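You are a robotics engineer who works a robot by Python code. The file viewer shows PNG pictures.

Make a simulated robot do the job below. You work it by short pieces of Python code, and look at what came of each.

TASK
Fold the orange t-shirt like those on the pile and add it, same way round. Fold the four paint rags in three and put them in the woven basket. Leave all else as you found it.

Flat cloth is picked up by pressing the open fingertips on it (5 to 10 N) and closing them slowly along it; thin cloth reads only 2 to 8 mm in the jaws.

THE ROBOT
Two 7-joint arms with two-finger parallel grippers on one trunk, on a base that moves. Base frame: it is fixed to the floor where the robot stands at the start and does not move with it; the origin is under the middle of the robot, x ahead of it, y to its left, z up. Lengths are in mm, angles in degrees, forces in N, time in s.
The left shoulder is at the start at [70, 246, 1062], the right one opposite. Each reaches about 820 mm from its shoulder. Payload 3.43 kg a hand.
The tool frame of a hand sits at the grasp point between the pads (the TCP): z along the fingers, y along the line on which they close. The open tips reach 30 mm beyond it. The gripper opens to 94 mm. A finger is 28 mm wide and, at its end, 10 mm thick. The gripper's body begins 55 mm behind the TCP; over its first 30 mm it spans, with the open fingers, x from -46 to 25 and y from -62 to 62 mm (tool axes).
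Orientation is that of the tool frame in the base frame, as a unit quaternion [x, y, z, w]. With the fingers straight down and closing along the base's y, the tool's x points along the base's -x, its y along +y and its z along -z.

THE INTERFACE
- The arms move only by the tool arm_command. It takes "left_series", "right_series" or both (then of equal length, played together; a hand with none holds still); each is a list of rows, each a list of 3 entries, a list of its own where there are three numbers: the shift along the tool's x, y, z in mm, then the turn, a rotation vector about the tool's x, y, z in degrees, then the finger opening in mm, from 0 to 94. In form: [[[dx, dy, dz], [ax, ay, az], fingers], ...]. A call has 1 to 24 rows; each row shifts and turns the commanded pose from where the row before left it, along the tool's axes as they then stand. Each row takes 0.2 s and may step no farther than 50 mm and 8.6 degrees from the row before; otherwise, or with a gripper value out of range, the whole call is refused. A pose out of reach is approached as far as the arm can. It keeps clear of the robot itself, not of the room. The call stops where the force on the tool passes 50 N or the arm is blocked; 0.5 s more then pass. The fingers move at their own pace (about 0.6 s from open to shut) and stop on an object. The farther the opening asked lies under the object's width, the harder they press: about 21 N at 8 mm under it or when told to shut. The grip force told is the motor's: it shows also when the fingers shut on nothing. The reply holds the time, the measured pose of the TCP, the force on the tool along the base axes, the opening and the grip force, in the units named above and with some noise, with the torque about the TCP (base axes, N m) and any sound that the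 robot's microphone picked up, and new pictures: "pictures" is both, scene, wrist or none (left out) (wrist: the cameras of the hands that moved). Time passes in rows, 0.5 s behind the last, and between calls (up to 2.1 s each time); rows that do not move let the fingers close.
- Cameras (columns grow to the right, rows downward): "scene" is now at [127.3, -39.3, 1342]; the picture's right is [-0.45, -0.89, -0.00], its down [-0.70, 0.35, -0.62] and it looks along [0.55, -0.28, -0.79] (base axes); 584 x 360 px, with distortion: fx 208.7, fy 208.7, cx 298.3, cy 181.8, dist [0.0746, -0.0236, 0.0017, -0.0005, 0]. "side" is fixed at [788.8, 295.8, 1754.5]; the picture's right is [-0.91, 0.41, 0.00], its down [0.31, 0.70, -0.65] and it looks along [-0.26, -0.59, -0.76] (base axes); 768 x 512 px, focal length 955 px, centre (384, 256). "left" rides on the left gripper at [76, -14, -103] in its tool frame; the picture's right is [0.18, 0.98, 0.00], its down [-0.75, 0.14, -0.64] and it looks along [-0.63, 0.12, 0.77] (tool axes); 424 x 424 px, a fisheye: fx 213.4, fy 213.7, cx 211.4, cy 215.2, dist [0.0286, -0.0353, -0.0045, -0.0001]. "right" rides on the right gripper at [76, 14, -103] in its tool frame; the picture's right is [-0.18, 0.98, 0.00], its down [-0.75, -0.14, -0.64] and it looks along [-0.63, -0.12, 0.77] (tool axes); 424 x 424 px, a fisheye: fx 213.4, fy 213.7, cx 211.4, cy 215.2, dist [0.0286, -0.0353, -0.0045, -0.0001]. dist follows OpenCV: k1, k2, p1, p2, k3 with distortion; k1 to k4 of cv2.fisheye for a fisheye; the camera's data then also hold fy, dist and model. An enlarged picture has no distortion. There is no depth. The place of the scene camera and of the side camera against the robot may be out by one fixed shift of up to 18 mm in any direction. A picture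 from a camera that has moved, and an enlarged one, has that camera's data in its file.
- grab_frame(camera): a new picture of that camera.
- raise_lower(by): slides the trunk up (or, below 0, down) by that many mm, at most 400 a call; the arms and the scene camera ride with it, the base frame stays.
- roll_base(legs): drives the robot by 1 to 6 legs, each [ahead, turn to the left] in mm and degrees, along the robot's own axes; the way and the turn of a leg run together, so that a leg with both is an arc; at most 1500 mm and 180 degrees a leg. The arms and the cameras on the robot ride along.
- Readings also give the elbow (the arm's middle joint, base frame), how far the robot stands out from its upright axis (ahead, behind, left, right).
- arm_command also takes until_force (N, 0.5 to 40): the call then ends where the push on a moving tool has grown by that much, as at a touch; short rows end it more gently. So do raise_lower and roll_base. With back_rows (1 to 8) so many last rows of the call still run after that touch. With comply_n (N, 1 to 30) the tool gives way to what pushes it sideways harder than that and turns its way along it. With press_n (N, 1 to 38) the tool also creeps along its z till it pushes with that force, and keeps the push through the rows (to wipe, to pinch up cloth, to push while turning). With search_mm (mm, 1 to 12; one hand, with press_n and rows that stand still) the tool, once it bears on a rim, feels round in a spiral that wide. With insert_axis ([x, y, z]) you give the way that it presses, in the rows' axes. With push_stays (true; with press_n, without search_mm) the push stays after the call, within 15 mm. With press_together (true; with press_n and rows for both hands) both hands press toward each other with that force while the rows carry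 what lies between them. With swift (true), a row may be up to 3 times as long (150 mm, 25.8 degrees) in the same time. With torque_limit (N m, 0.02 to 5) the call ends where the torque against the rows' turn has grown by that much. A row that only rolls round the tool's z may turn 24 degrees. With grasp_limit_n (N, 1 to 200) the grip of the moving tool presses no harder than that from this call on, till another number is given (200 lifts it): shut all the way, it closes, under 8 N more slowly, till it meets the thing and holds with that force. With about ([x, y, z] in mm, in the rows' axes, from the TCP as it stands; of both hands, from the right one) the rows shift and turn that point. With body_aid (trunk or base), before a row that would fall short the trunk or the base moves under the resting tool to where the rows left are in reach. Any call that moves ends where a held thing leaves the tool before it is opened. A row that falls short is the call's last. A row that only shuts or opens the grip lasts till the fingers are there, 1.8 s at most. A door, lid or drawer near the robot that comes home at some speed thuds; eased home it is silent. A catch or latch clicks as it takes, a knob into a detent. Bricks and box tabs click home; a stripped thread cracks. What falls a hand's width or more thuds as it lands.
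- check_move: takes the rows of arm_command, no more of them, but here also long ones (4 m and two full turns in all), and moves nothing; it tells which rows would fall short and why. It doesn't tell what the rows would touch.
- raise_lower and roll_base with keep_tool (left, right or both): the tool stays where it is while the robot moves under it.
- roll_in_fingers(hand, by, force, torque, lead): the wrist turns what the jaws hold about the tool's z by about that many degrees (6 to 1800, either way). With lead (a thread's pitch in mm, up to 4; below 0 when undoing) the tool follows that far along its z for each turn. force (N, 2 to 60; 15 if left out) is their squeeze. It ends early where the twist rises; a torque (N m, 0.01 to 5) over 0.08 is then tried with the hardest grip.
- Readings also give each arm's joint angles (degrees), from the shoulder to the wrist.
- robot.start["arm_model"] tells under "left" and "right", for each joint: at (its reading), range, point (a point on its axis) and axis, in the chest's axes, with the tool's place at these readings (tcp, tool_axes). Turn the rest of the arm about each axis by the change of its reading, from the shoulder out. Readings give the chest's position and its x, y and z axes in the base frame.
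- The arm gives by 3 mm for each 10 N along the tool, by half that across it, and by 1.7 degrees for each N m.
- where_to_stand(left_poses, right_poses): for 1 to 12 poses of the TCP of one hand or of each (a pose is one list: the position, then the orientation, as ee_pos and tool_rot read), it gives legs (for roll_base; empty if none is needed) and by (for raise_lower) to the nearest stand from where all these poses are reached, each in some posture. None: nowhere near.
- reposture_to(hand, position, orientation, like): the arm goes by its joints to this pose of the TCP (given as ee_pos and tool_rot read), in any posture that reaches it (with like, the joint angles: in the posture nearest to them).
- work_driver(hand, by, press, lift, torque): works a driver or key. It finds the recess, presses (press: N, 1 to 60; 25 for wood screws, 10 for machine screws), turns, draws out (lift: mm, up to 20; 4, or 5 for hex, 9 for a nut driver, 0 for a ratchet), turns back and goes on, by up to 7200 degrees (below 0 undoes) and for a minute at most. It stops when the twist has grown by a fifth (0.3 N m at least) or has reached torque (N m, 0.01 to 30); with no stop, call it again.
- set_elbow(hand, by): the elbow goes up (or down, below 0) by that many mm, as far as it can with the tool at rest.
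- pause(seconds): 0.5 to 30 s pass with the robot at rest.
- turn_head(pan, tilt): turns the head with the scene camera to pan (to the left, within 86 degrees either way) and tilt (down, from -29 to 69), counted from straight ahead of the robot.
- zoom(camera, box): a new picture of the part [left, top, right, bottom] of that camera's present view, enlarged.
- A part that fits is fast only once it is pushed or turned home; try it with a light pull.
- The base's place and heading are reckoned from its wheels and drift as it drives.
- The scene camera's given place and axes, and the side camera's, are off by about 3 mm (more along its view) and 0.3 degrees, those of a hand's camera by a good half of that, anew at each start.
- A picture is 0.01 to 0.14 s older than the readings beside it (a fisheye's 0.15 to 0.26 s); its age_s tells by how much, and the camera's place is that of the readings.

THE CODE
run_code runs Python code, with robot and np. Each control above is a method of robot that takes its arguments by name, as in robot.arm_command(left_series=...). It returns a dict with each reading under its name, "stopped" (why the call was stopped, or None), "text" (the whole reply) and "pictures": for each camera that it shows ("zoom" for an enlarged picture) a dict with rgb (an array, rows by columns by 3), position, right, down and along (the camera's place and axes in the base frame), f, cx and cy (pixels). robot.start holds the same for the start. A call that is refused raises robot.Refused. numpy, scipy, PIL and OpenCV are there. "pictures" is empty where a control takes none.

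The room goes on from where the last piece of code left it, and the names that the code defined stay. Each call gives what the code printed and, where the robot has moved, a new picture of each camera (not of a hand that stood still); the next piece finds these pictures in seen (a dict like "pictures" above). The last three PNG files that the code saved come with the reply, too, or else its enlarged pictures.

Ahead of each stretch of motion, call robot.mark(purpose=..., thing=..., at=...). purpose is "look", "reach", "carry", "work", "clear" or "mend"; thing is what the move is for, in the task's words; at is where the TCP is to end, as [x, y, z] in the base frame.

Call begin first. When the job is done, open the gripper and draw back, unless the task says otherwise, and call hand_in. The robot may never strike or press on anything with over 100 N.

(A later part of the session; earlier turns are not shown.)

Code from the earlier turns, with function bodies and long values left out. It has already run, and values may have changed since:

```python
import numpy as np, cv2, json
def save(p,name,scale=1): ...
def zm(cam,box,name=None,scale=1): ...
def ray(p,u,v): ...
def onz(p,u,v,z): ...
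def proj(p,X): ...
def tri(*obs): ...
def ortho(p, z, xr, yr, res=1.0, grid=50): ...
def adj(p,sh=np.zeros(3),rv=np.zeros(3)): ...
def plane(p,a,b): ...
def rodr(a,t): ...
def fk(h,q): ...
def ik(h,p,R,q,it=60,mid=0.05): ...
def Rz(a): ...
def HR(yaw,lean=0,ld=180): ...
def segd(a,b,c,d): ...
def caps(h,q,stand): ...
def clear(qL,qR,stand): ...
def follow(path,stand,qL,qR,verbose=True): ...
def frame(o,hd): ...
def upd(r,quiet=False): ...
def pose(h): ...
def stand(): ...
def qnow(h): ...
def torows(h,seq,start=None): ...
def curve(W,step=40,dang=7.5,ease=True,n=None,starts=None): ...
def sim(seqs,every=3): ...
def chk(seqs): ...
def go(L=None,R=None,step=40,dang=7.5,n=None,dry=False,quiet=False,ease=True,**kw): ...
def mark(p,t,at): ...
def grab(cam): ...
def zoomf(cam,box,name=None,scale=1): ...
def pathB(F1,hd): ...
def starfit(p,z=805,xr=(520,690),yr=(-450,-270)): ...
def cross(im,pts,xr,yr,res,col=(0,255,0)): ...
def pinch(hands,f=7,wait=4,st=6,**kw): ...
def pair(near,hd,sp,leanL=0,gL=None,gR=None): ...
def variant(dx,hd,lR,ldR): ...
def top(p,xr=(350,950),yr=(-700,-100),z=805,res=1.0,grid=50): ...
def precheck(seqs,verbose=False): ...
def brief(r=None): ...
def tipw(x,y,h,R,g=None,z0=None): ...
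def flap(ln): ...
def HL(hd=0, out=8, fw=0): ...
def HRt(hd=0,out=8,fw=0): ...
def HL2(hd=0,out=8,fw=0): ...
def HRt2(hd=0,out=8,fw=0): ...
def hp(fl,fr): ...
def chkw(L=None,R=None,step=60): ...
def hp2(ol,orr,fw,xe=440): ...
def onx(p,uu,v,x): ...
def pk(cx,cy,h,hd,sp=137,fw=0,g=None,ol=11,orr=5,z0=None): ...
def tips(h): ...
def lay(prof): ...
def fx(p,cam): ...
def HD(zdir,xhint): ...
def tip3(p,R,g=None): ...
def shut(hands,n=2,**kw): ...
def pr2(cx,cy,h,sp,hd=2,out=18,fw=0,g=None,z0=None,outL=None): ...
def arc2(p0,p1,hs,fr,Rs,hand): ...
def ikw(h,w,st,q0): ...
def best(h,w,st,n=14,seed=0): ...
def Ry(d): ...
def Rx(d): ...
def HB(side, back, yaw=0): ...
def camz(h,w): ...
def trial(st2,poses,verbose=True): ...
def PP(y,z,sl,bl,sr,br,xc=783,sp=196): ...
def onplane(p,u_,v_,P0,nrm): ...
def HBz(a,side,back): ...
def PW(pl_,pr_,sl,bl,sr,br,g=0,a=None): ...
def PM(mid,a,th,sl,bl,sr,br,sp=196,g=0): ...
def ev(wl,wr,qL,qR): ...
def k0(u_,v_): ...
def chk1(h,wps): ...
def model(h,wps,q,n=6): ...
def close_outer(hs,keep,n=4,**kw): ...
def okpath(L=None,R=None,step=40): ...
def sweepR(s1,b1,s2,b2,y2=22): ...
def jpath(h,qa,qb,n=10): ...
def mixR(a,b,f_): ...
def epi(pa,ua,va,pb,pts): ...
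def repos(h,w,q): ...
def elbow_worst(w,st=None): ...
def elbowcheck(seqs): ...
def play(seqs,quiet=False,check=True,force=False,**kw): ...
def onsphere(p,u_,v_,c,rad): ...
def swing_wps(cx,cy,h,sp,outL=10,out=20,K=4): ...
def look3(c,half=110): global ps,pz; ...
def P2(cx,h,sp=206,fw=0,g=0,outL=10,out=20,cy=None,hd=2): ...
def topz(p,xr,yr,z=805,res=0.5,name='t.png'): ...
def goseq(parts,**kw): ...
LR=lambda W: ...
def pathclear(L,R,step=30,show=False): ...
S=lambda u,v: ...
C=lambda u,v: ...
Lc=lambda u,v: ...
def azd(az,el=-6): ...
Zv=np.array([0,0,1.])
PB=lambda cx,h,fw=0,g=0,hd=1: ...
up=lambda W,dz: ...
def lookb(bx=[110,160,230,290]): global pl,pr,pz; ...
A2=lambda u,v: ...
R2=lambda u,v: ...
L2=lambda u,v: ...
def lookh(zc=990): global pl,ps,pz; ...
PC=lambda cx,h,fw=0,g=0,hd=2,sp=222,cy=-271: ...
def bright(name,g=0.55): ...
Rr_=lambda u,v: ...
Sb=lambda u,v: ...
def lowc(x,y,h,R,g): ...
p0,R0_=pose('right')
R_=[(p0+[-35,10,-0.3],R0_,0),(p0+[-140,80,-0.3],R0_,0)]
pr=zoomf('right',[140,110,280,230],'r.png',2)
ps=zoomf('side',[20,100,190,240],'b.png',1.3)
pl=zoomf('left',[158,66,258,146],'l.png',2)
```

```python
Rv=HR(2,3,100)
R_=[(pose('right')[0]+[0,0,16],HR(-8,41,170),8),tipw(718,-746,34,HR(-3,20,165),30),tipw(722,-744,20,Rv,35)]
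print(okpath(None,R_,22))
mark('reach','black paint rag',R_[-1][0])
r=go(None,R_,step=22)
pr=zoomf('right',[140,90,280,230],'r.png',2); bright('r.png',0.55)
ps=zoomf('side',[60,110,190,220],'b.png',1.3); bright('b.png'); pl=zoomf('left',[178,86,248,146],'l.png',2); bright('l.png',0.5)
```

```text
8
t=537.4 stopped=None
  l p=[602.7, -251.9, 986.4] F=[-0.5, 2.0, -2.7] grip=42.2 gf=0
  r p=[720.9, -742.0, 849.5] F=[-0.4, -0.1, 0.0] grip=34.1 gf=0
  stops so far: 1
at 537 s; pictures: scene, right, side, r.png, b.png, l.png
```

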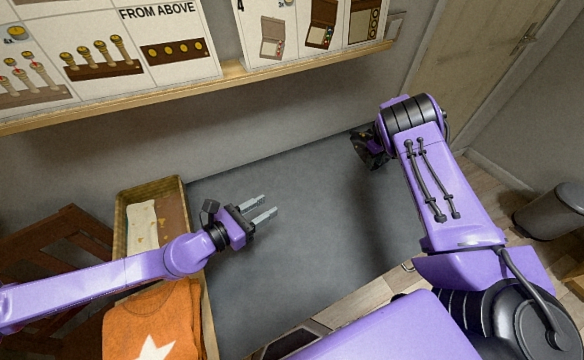

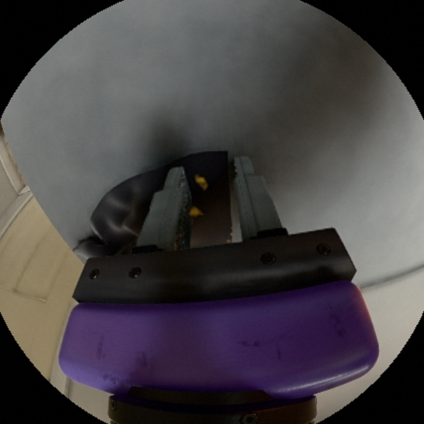

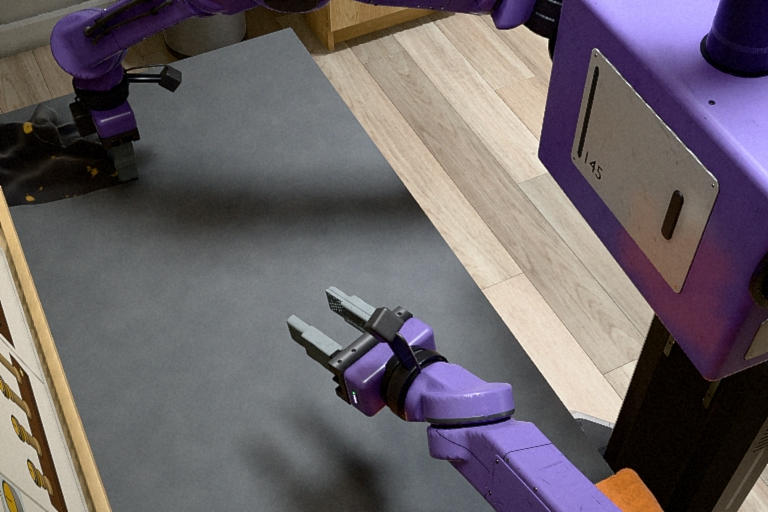

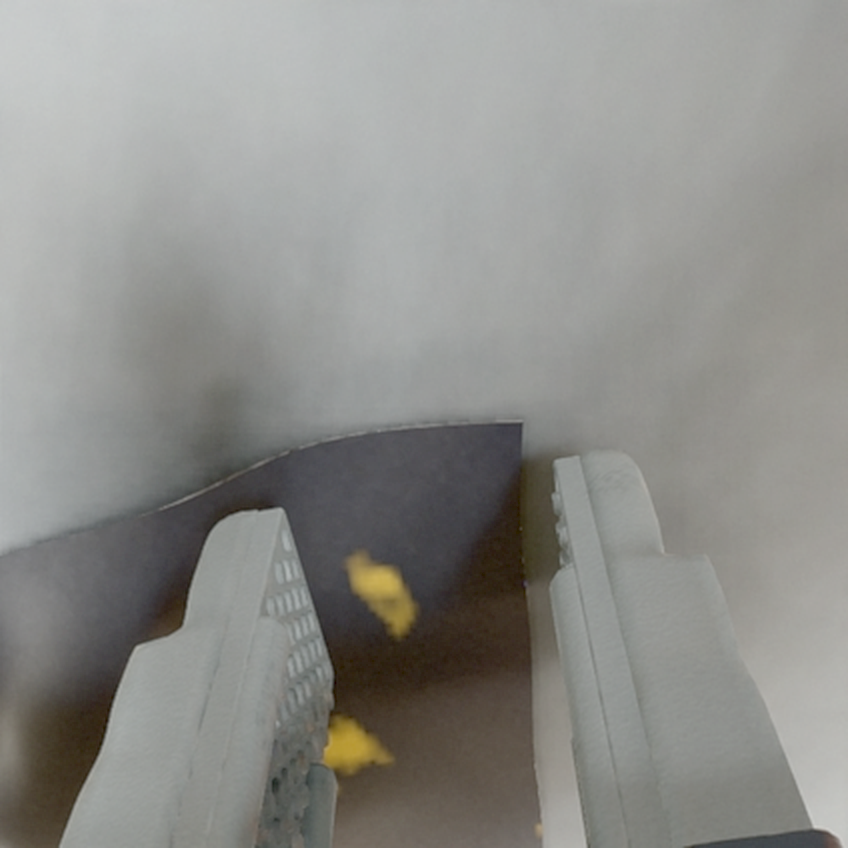

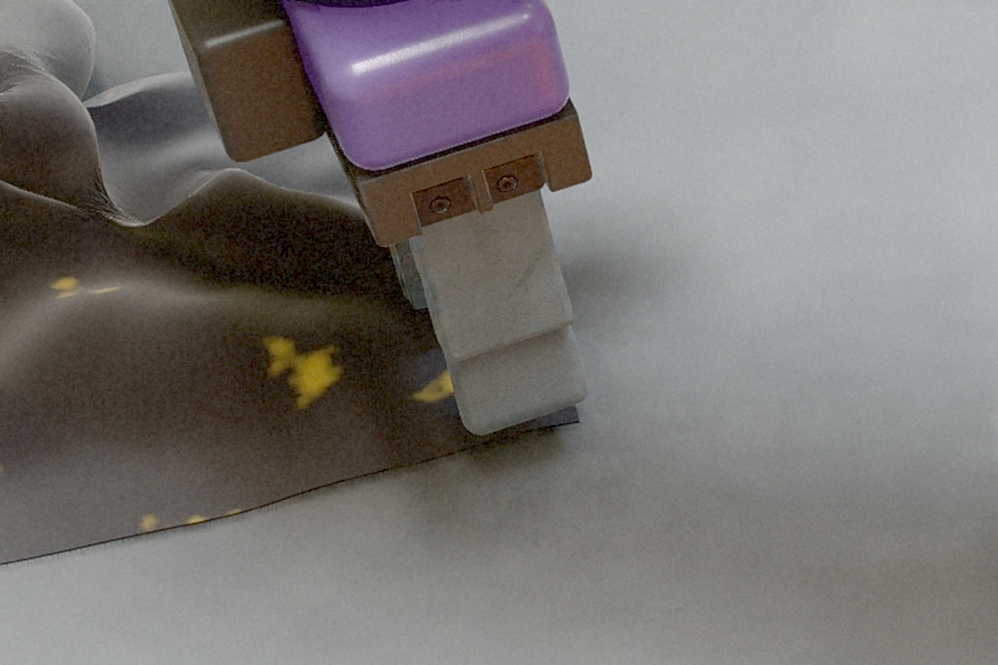

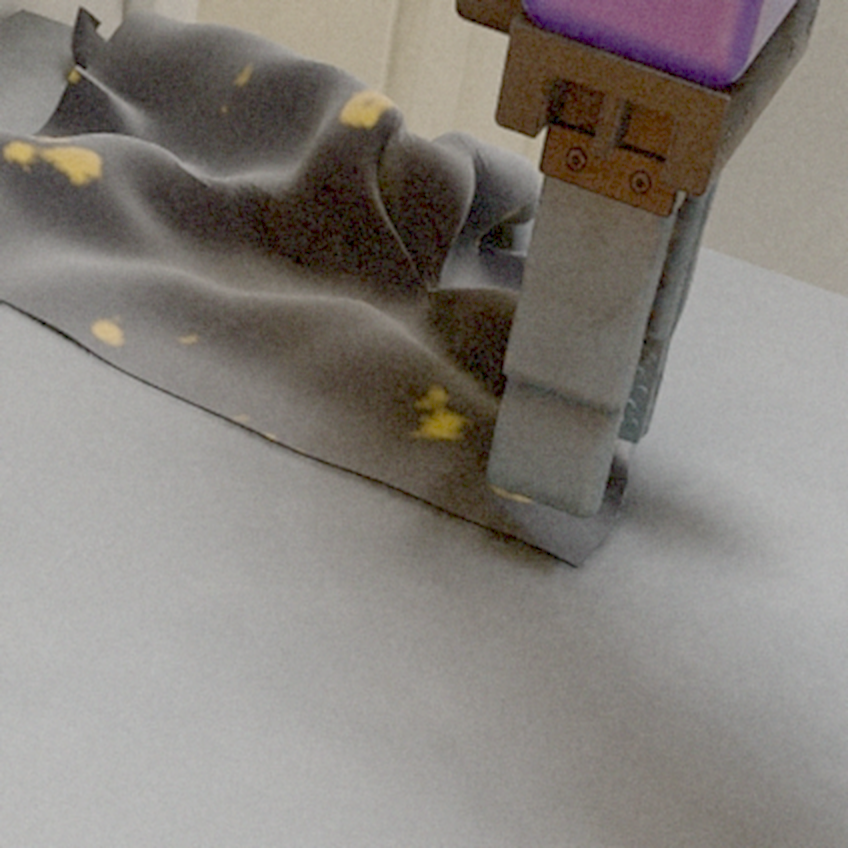

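```python
c=onz(pr,521/2,421/2,803); P_=[onz(pr,u/2,v/2,803) for u,v in [(524,600),(535,780)]]; Q_=[onz(pr,u/2,v/2,804) for u,v in [(400,428),(290,451)]]
print(c.round(1),[x.round(1) for x in P_],[x.round(1) for x in Q_],onz(ps,578/1.3,421/1.3,803).round(1))
```

```text
[ 707.3 -730.3  803. ] [array([ 736.4, -732.5,  803. ]), array([ 774.1, -734. ,  803. ])] [array([ 705.8, -747.1,  804. ]), array([ 707.2, -763.2,  804. ])] [ 709.3 -731.3  803. ]
at 537 s; pictures: none, as the robot has not moved
```

```python
w=tipw(722,-749,4,HR(-3,1,100),27)
mark('reach','black paint rag',w[0])
r=go(None,[w],step=14,quiet=True)
r=pinch(['right'],f=7.5,wait=3,st=4)
pr=zoomf('right',[150,100,270,220],'r.png',2); bright('r.png',0.55)
ps=zoomf('side',[60,110,190,220],'b.png',1.3); bright('b.png')
```

```text
t=545.5 stopped=None
  l p=[601.8, -250.7, 986.9] F=[-0.4, 1.9, -3.0] grip=42.2 gf=0
  r p=[721.5, -747.5, 831.4] F=[-0.9, 2.4, 7.9] grip=1.6 gf=0
  stops so far: 1
at 546 s; pictures: scene, right, side, r.png, b.png
```

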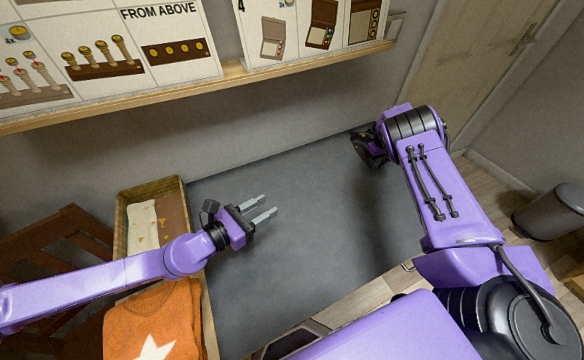

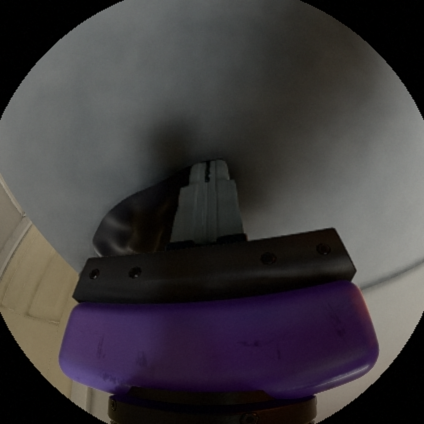

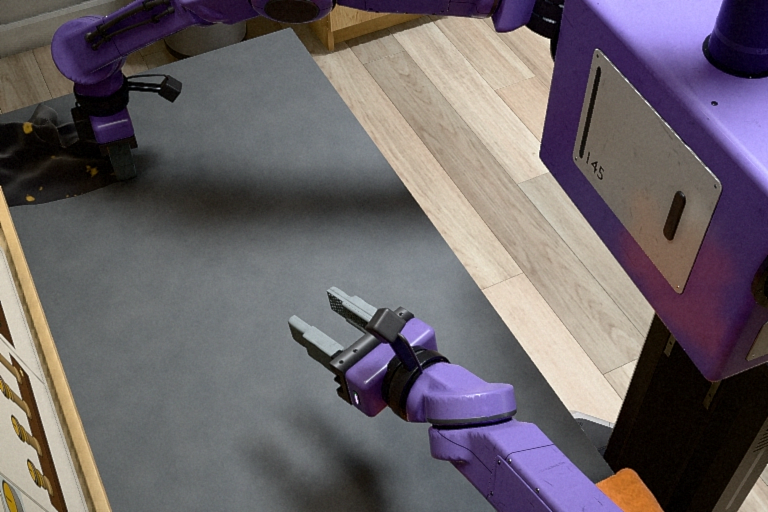

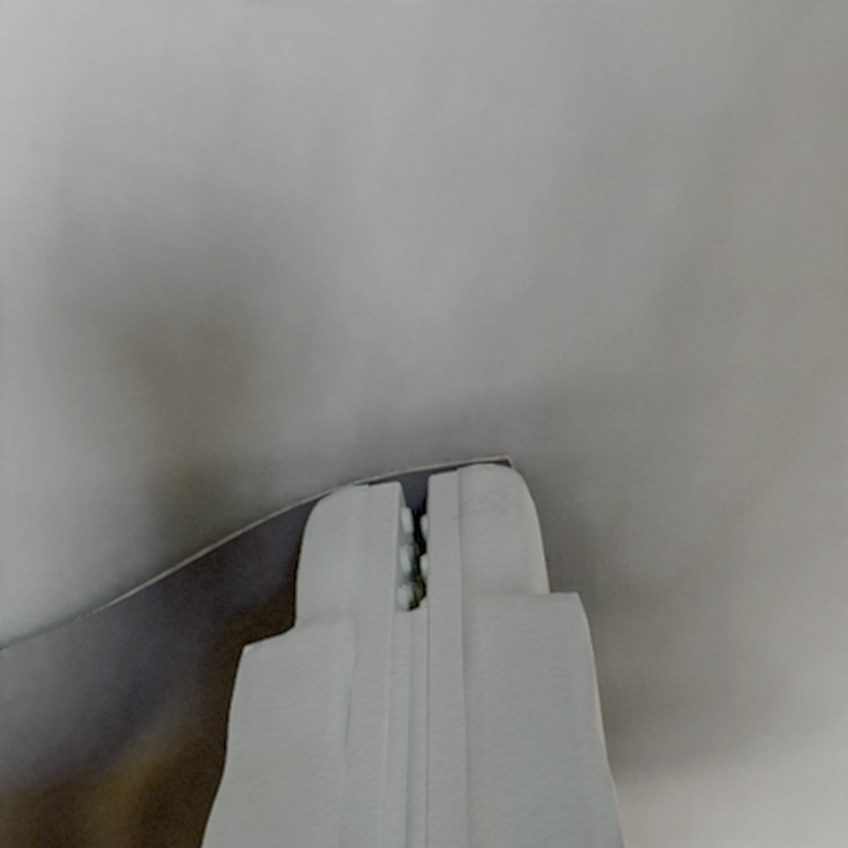

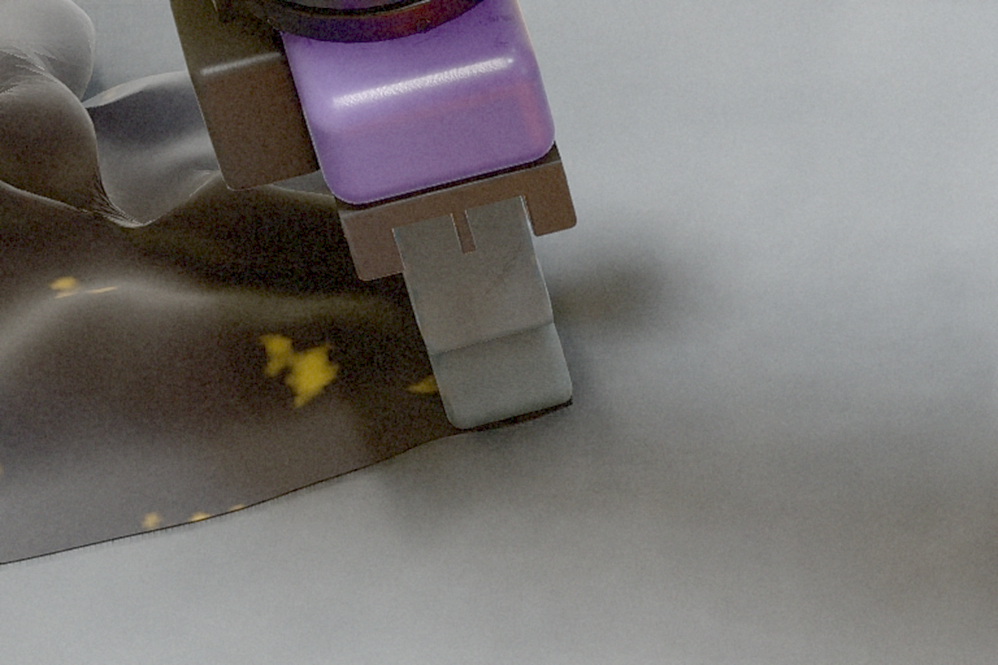

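```python
w=tipw(721,-747,18,HR(-3,2,100),0)
mark('carry','black paint rag',w[0])
r=go(None,[w],step=14)
pr=zoomf('right',[150,100,270,220],'r.png',2); bright('r.png',0.55)
ps=zoomf('side',[60,110,190,220],'b.png',1.3); bright('b.png'); pl=zoomf('left',[178,86,248,146],'l.png',2); bright('l.png',0.5)
```

```text
t=546.9 stopped=None
  l p=[602.6, -251.9, 986.5] F=[-0.2, 2.5, -3.2] grip=42.2 gf=0
  r p=[720.2, -747.2, 846.8] F=[0.2, -0.1, -0.5] grip=0.0 gf=17
  stops so far: 1
at 547 s; pictures: scene, right, side, r.png, b.png, l.png
```

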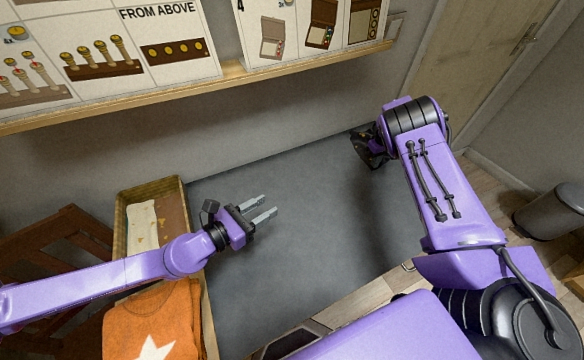

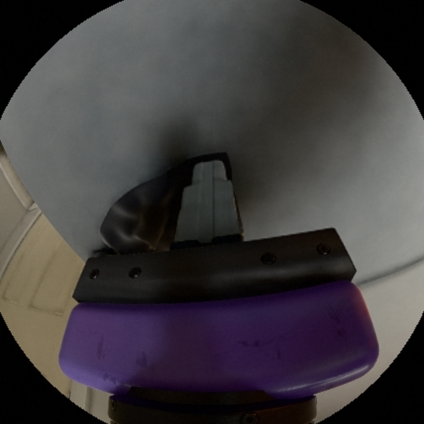

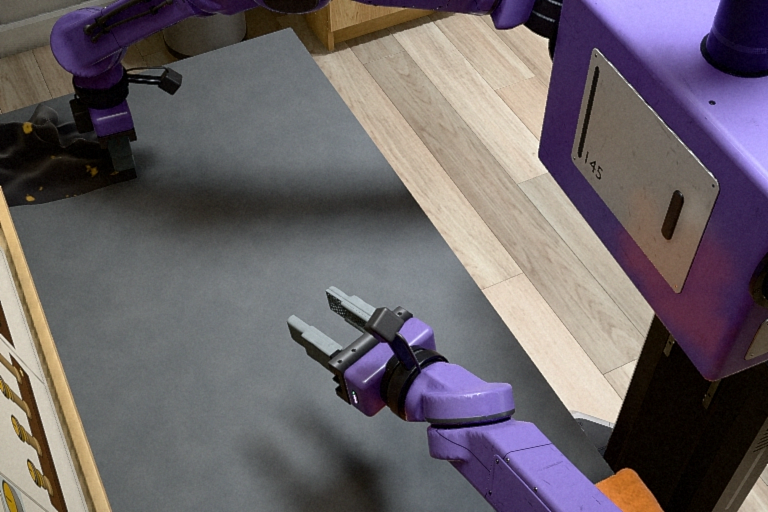

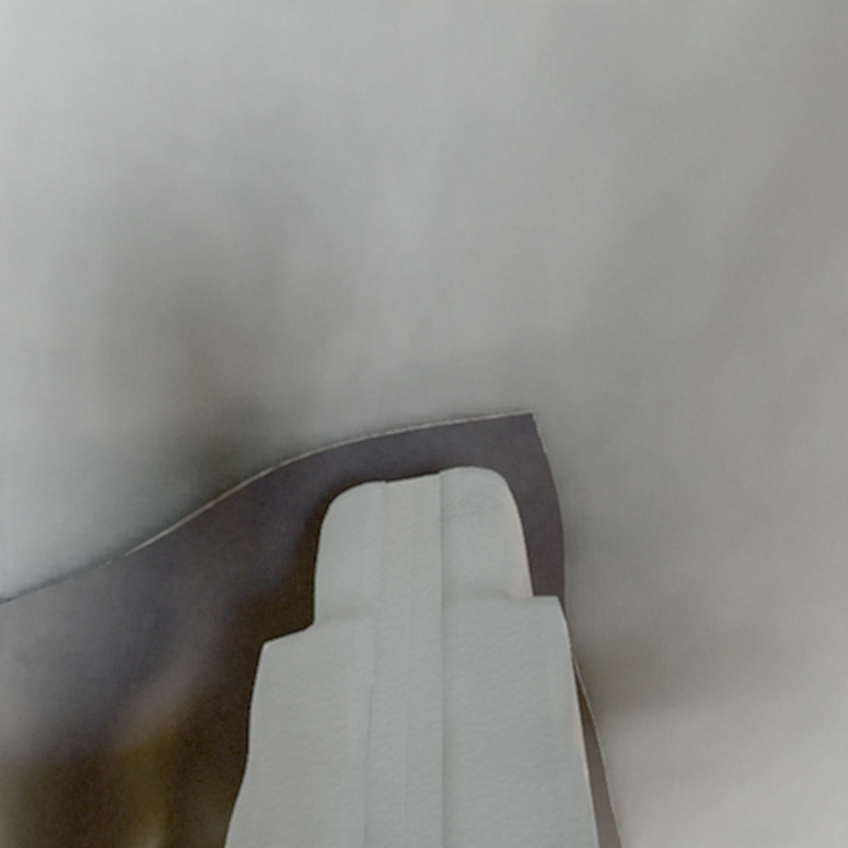

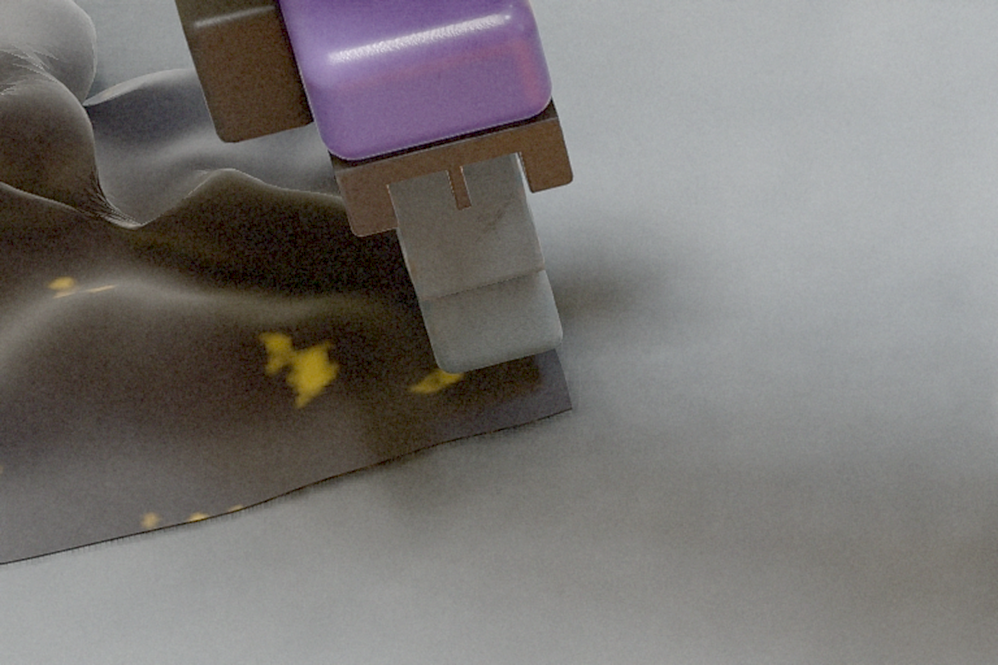

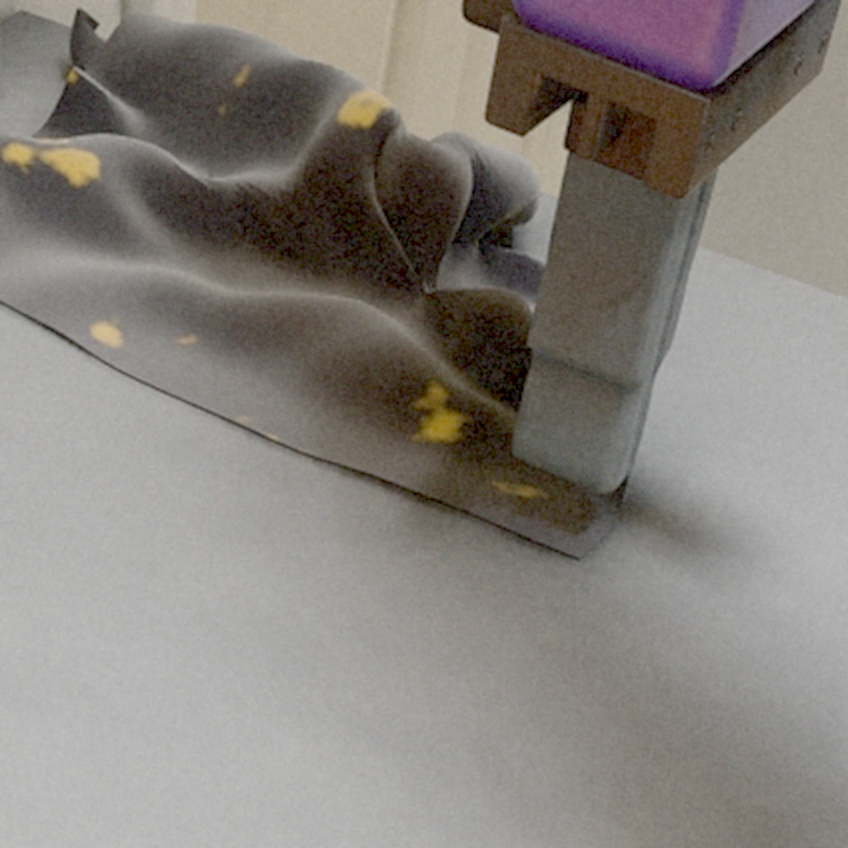

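```python
c=onz(pr,532/2,412/2,803); e=onz(pr,565/2,580/2,803); print(c.round(1),e.round(1))
ye=(c[1]+e[1])/2
Rv=HR(0,2.5,90)
R_=[tipw(722,ye-21,17,Rv,46),tipw(722,ye-21,5,Rv,46)]
mark('mend','black paint rag',R_[-1][0])
r=goseq([(None,[R_[0]],14,2),(None,[R_[1]],14,2)],quiet=True)
r=pinch(['right'],f=8.5,wait=3,st=5)
pr=zoomf('right',[150,100,270,220],'r.png',2); bright('r.png',0.55)
ps=zoomf('side',[60,110,190,220],'b.png',1.3); bright('b.png'); pl=zoomf('left',[178,86,248,146],'l.png',2); bright('l.png',0.5)
```

```text
[ 707.8 -734.8  803. ] [ 730.3 -735.   803. ]
t=552.5 stopped=None
  l p=[601.7, -250.9, 986.9] F=[-0.2, 2.0, -2.5] grip=42.2 gf=0
  r p=[722.9, -754.6, 831.1] F=[-0.2, -0.2, 8.8] grip=2.2 gf=21
  stops so far: 1
at 553 s; pictures: scene, right, side, r.png, b.png, l.png
```

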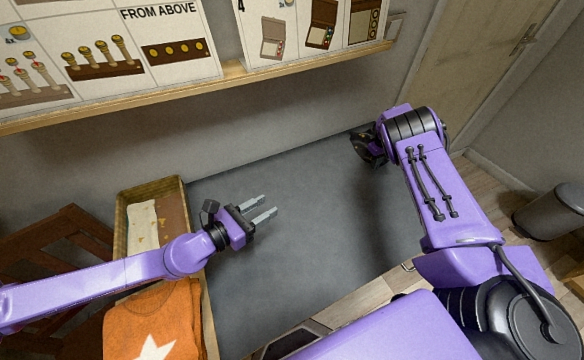

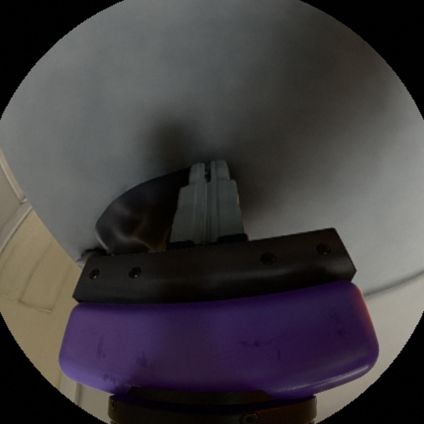

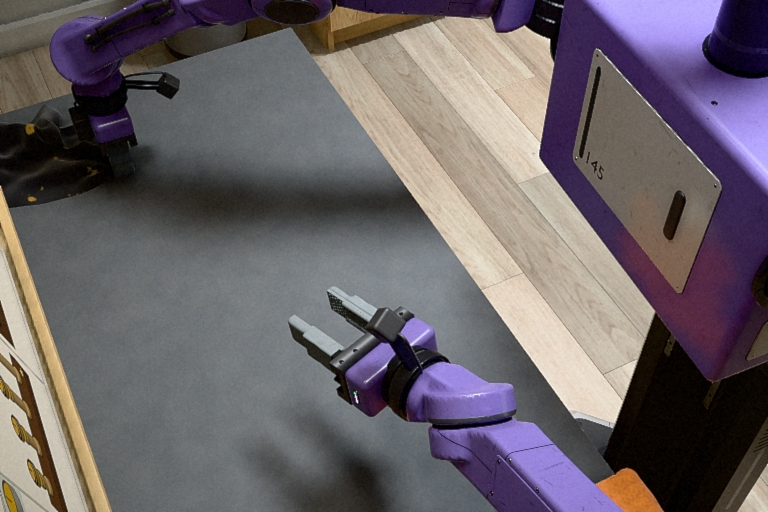

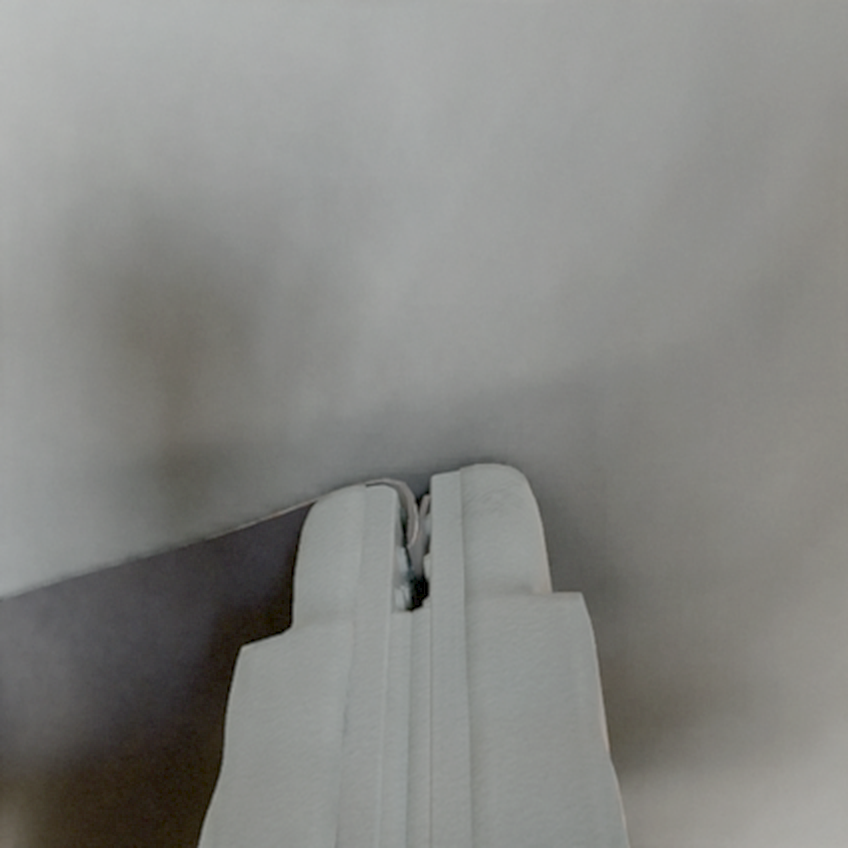

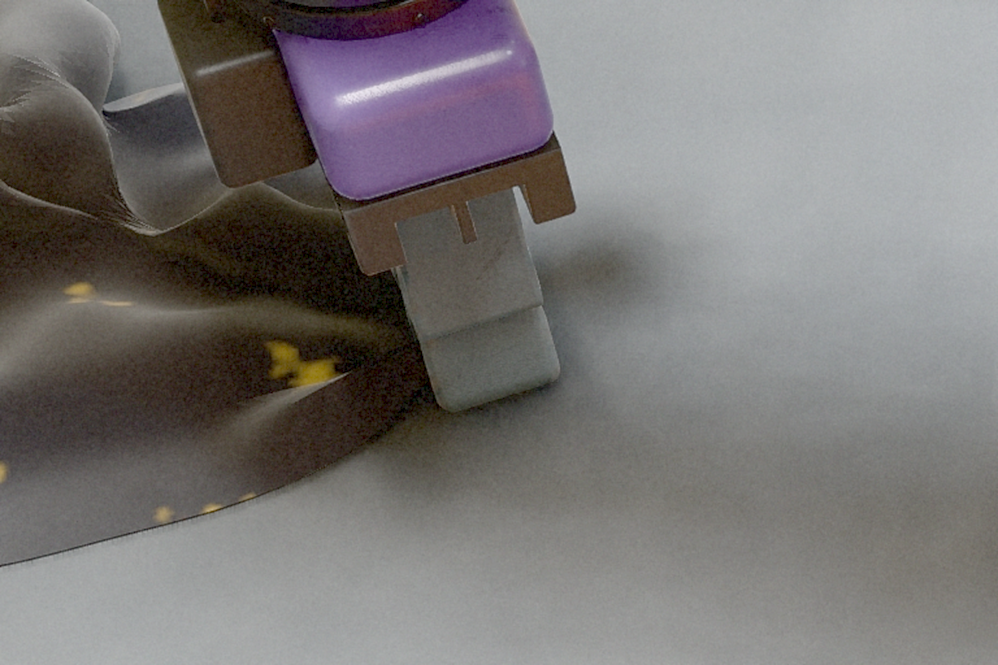

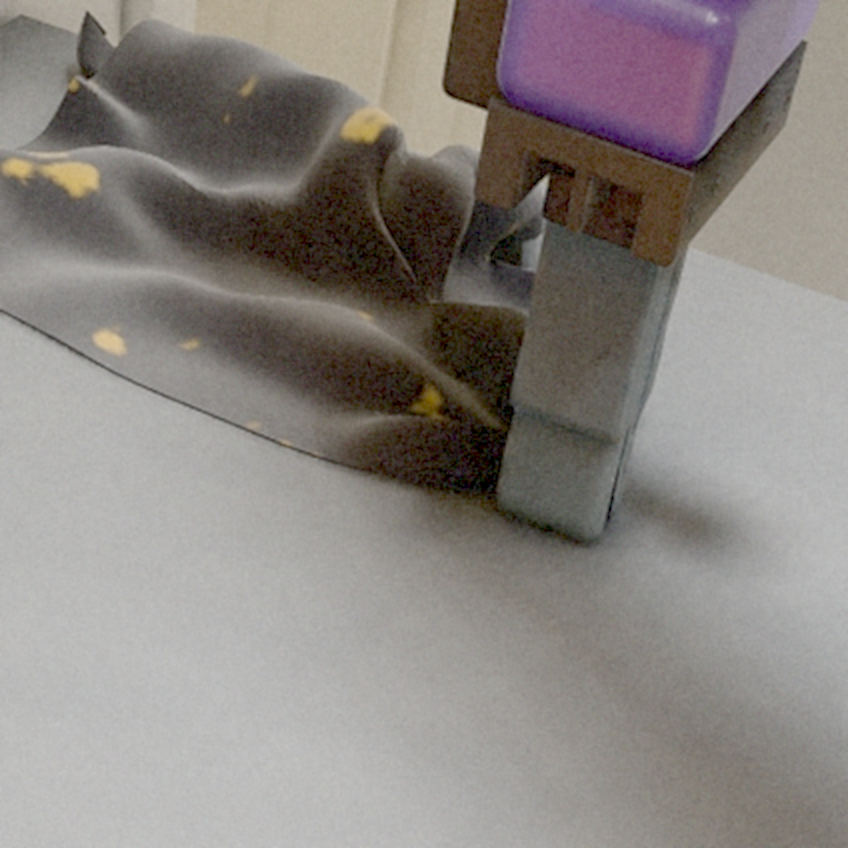

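```python
R_=[tip3((712,-738,885),HR(4,3,60),0),tip3((665,-610,1050),Rz(-76)@HR(90,14,90),0),tip3((618,-450,1176),Rz(-68)@HR(90,30,90),0)]
print(okpath(None,R_,36))
mark('carry','black paint rag',R_[-1][0])
r=go(None,R_,step=36)
def lookk():
    lookh(); bright('a.png',0.55); bright('b.png',0.55); bright('l.png',0.55)
lookk()
```

```text
16
t=556.3 stopped=None
  l p=[602.7, -252.1, 986.4] F=[-0.6, 2.2, -2.9] grip=42.2 gf=0
  r p=[631.1, -446.4, 1197.7] F=[0.3, 0.0, 0.1] grip=2.2 gf=21
  stops so far: 1
at 558 s; pictures: scene, right, side, a.png, b.png, l.png
```

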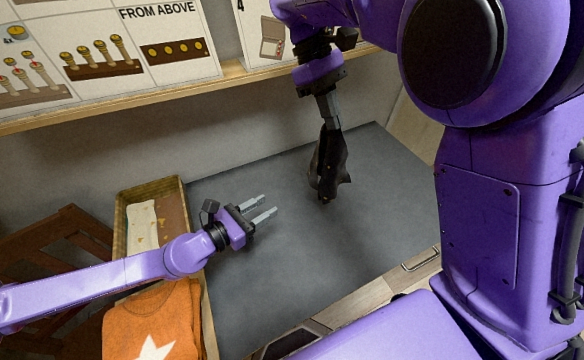

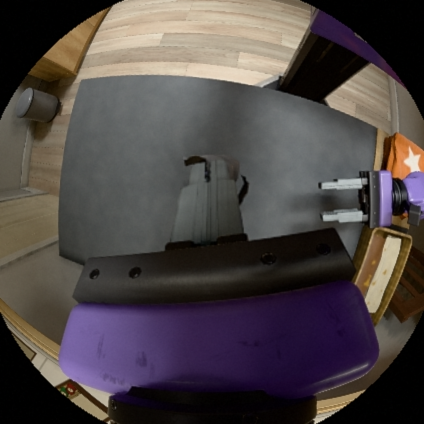

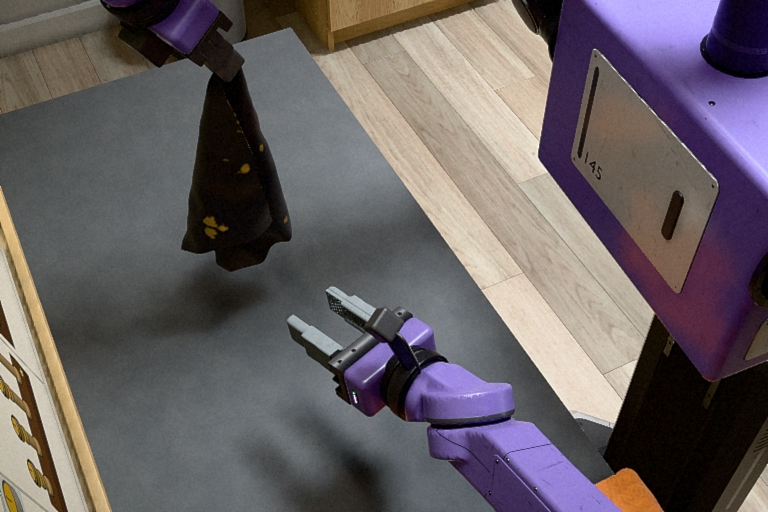

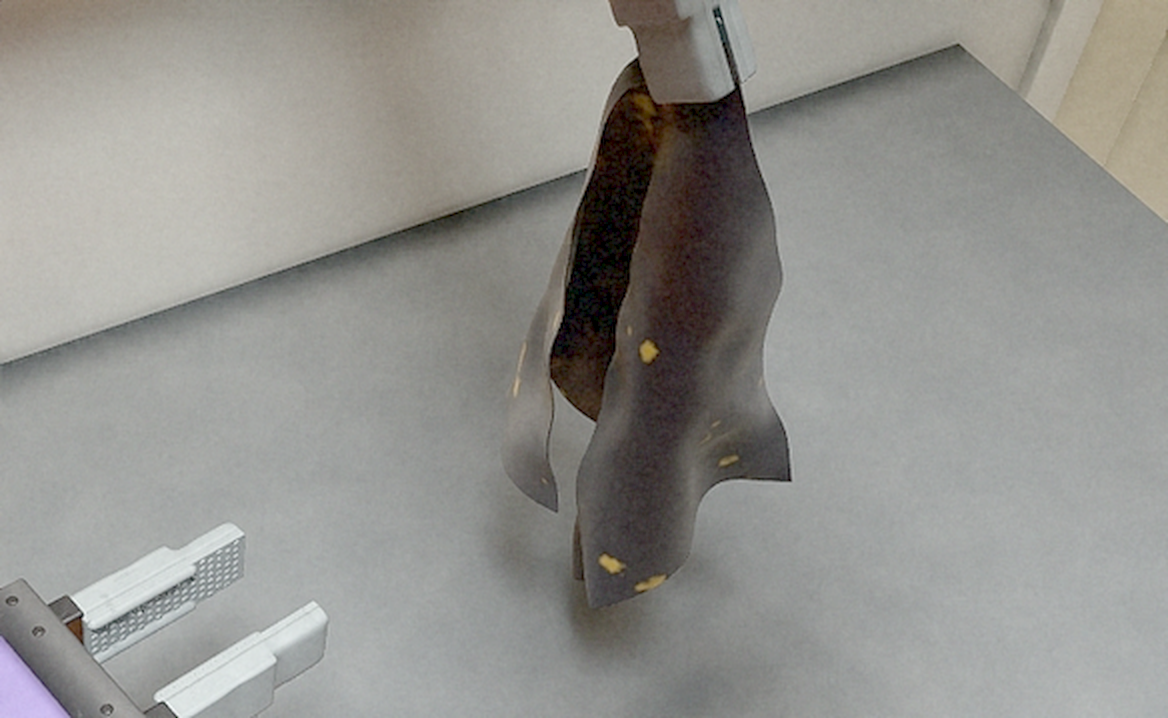

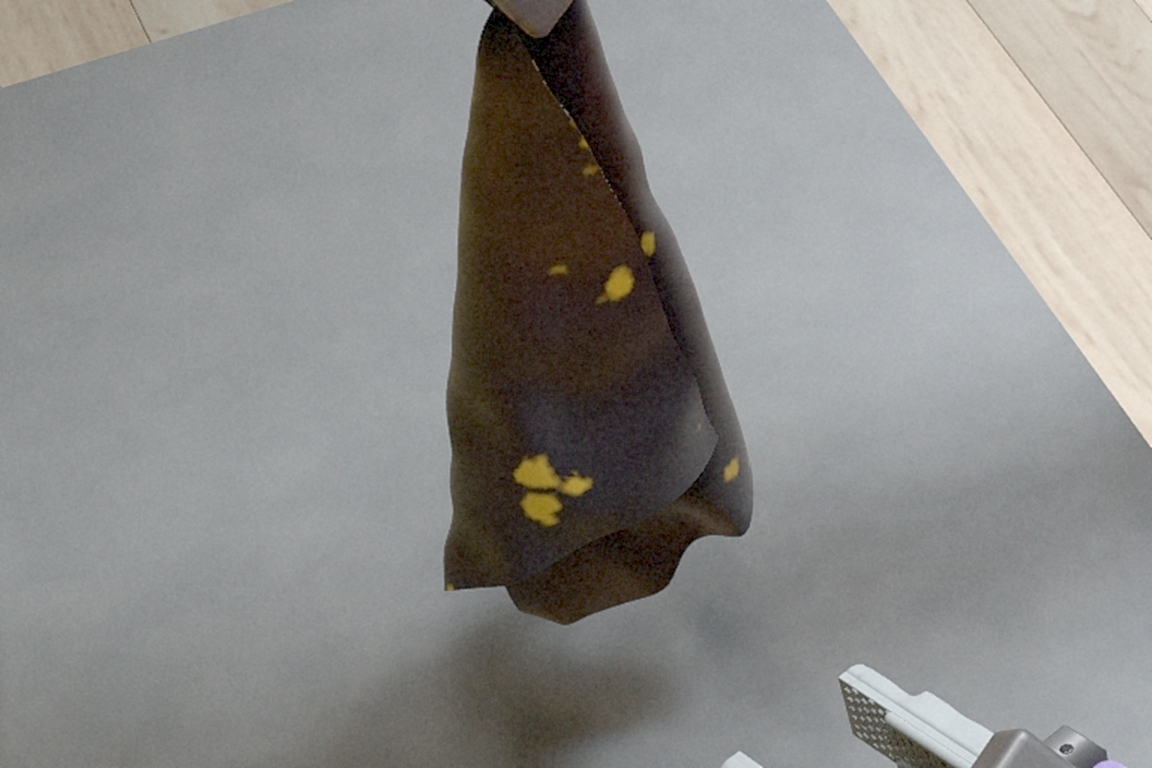

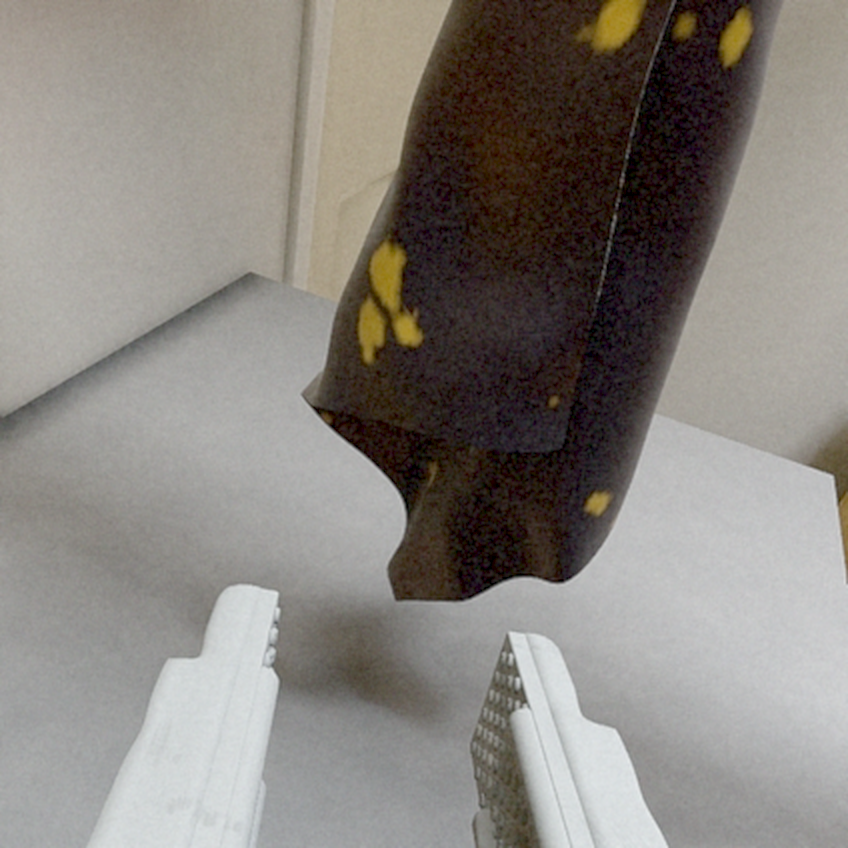

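```python
print('corner',tri(S(717,440),C(557,512),Lc(563,449)))
print('dot',tri(S(699,427),C(545,481),Lc(553,402)),'spots',tri(S(577,485),C(517,385),Lc(407,330)),tri(S(620,283),C(556,322),Lc(617,25)))
print(tips('right'))
for rot,ln in [(-120,30),(-135,30),(-135,20),(-150,25)]:
    for t1 in [(618,-450,1176),(600,-445,1165)]:
        R_=[tip3(t1,Rz(rot)@HR(90,ln,90),0)]
        ok=okpath(None,R_,25); q,e=ikw('right',R_[0],stand(),qnow('right'))
        print(rot,ln,t1,ok,round(e),np.degrees(q).round(),clear(qnow('left'),q,stand()))
```

```text
corner (array([ 594.6, -403.6,  987.7]), [12.2, 4.5, 8.9])
dot (array([ 602.1, -400.9, 1000.5]), [12.2, 4.3, 9.2]) spots (array([ 650. , -404.5, 1000.7]), [7.2, 4.8, 7.0]) (array([ 620.2, -411.1, 1072.9]), [9.3, 4.9, 6.9])
[ 617.13636451 -452.00239843 1171.74561664]
-120 30 (618, -450, 1176) 9 0 [ 156.   -5.  -14.   82.   66. -132.   63.] {'arms': 236, 'shelf': 92, 'wall': 202, 'table': 170, 'body': 112}
-120 30 (600, -445, 1165) 9 0 [ 159.   -6.  -14.   88.   63. -127.   59.] {'arms': 224, 'shelf': 110, 'wall': 220, 'table': 170, 'body': 98}
-135 30 (618, -450, 1176) 11 0 [ 158.   -4.  -17.   86.   69. -127.   71.] {'arms': 237, 'shelf': 111, 'wall': 221, 'table': 170, 'body': 108}
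-135 30 (600, -445, 1165) 11 0 [ 160.   -7.  -18.   92.   67. -123.   66.] {'arms': 225, 'shelf': 129, 'wall': 239, 'table': 170, 'body': 92}
-135 20 (618, -450, 1176) 11 0 [ 163.  -10.  -18.   91.   61. -115.   62.] {'arms': 237, 'shelf': 134, 'wall': 244, 'table': 170, 'body': 70}
-135 20 (600, -445, 1165) 11 0 [ 166.  -11.  -17.   97.   60. -112.   60.] {'arms': 225, 'shelf': 152, 'wall': 262, 'table': 170, 'body': 57}
-150 25 (618, -450, 1176) 13 0 [ 163.   -9.  -21.   92.   68. -117.   74.] {'arms': 237, 'shelf': 139, 'wall': 249, 'table': 170, 'body': 78}
-150 25 (600, -445, 1165) 13 0 [ 165.  -10.  -20.   98.   67. -113.   71.] {'arms': 226, 'shelf': 157, 'wall': 267, 'table': 170, 'body': 65}
at 560 s; pictures: scene, side
```

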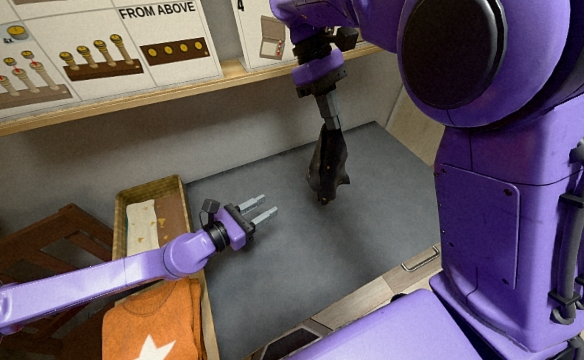

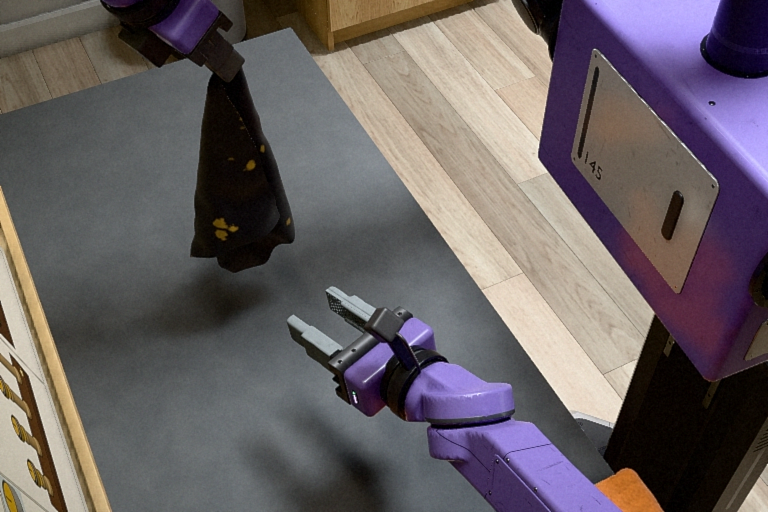

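```python
t1=np.array([606,-446,1172.]); Rr=Rz(-140)@HR(90,30,90)
d=azd(-68); G=HD(d,Zv); T=np.array([650,-424,1000.])
Lw=[tip3(T-d*80,G,40)]; R_=[tip3(t1,Rr,0)]
print(okpath(Lw,R_,25),okpath(Lw+[tip3(T,G,44)],R_*2,25))
mark('reach','black paint rag',Lw[-1][0])
r=go(Lw,R_,step=25,dang=5)
lookk()
```

```text
12 15
t=565.0 stopped=None
  l p=[608.8, -322.3, 1011.7] F=[-0.4, 2.4, -2.9] grip=42.2 gf=0
  r p=[615.5, -456.7, 1198.0] F=[-0.4, 0.2, 0.0] grip=2.2 gf=21
  stops so far: 1
at 566 s; pictures: scene, right, left, side, a.png, b.png, l.png
```

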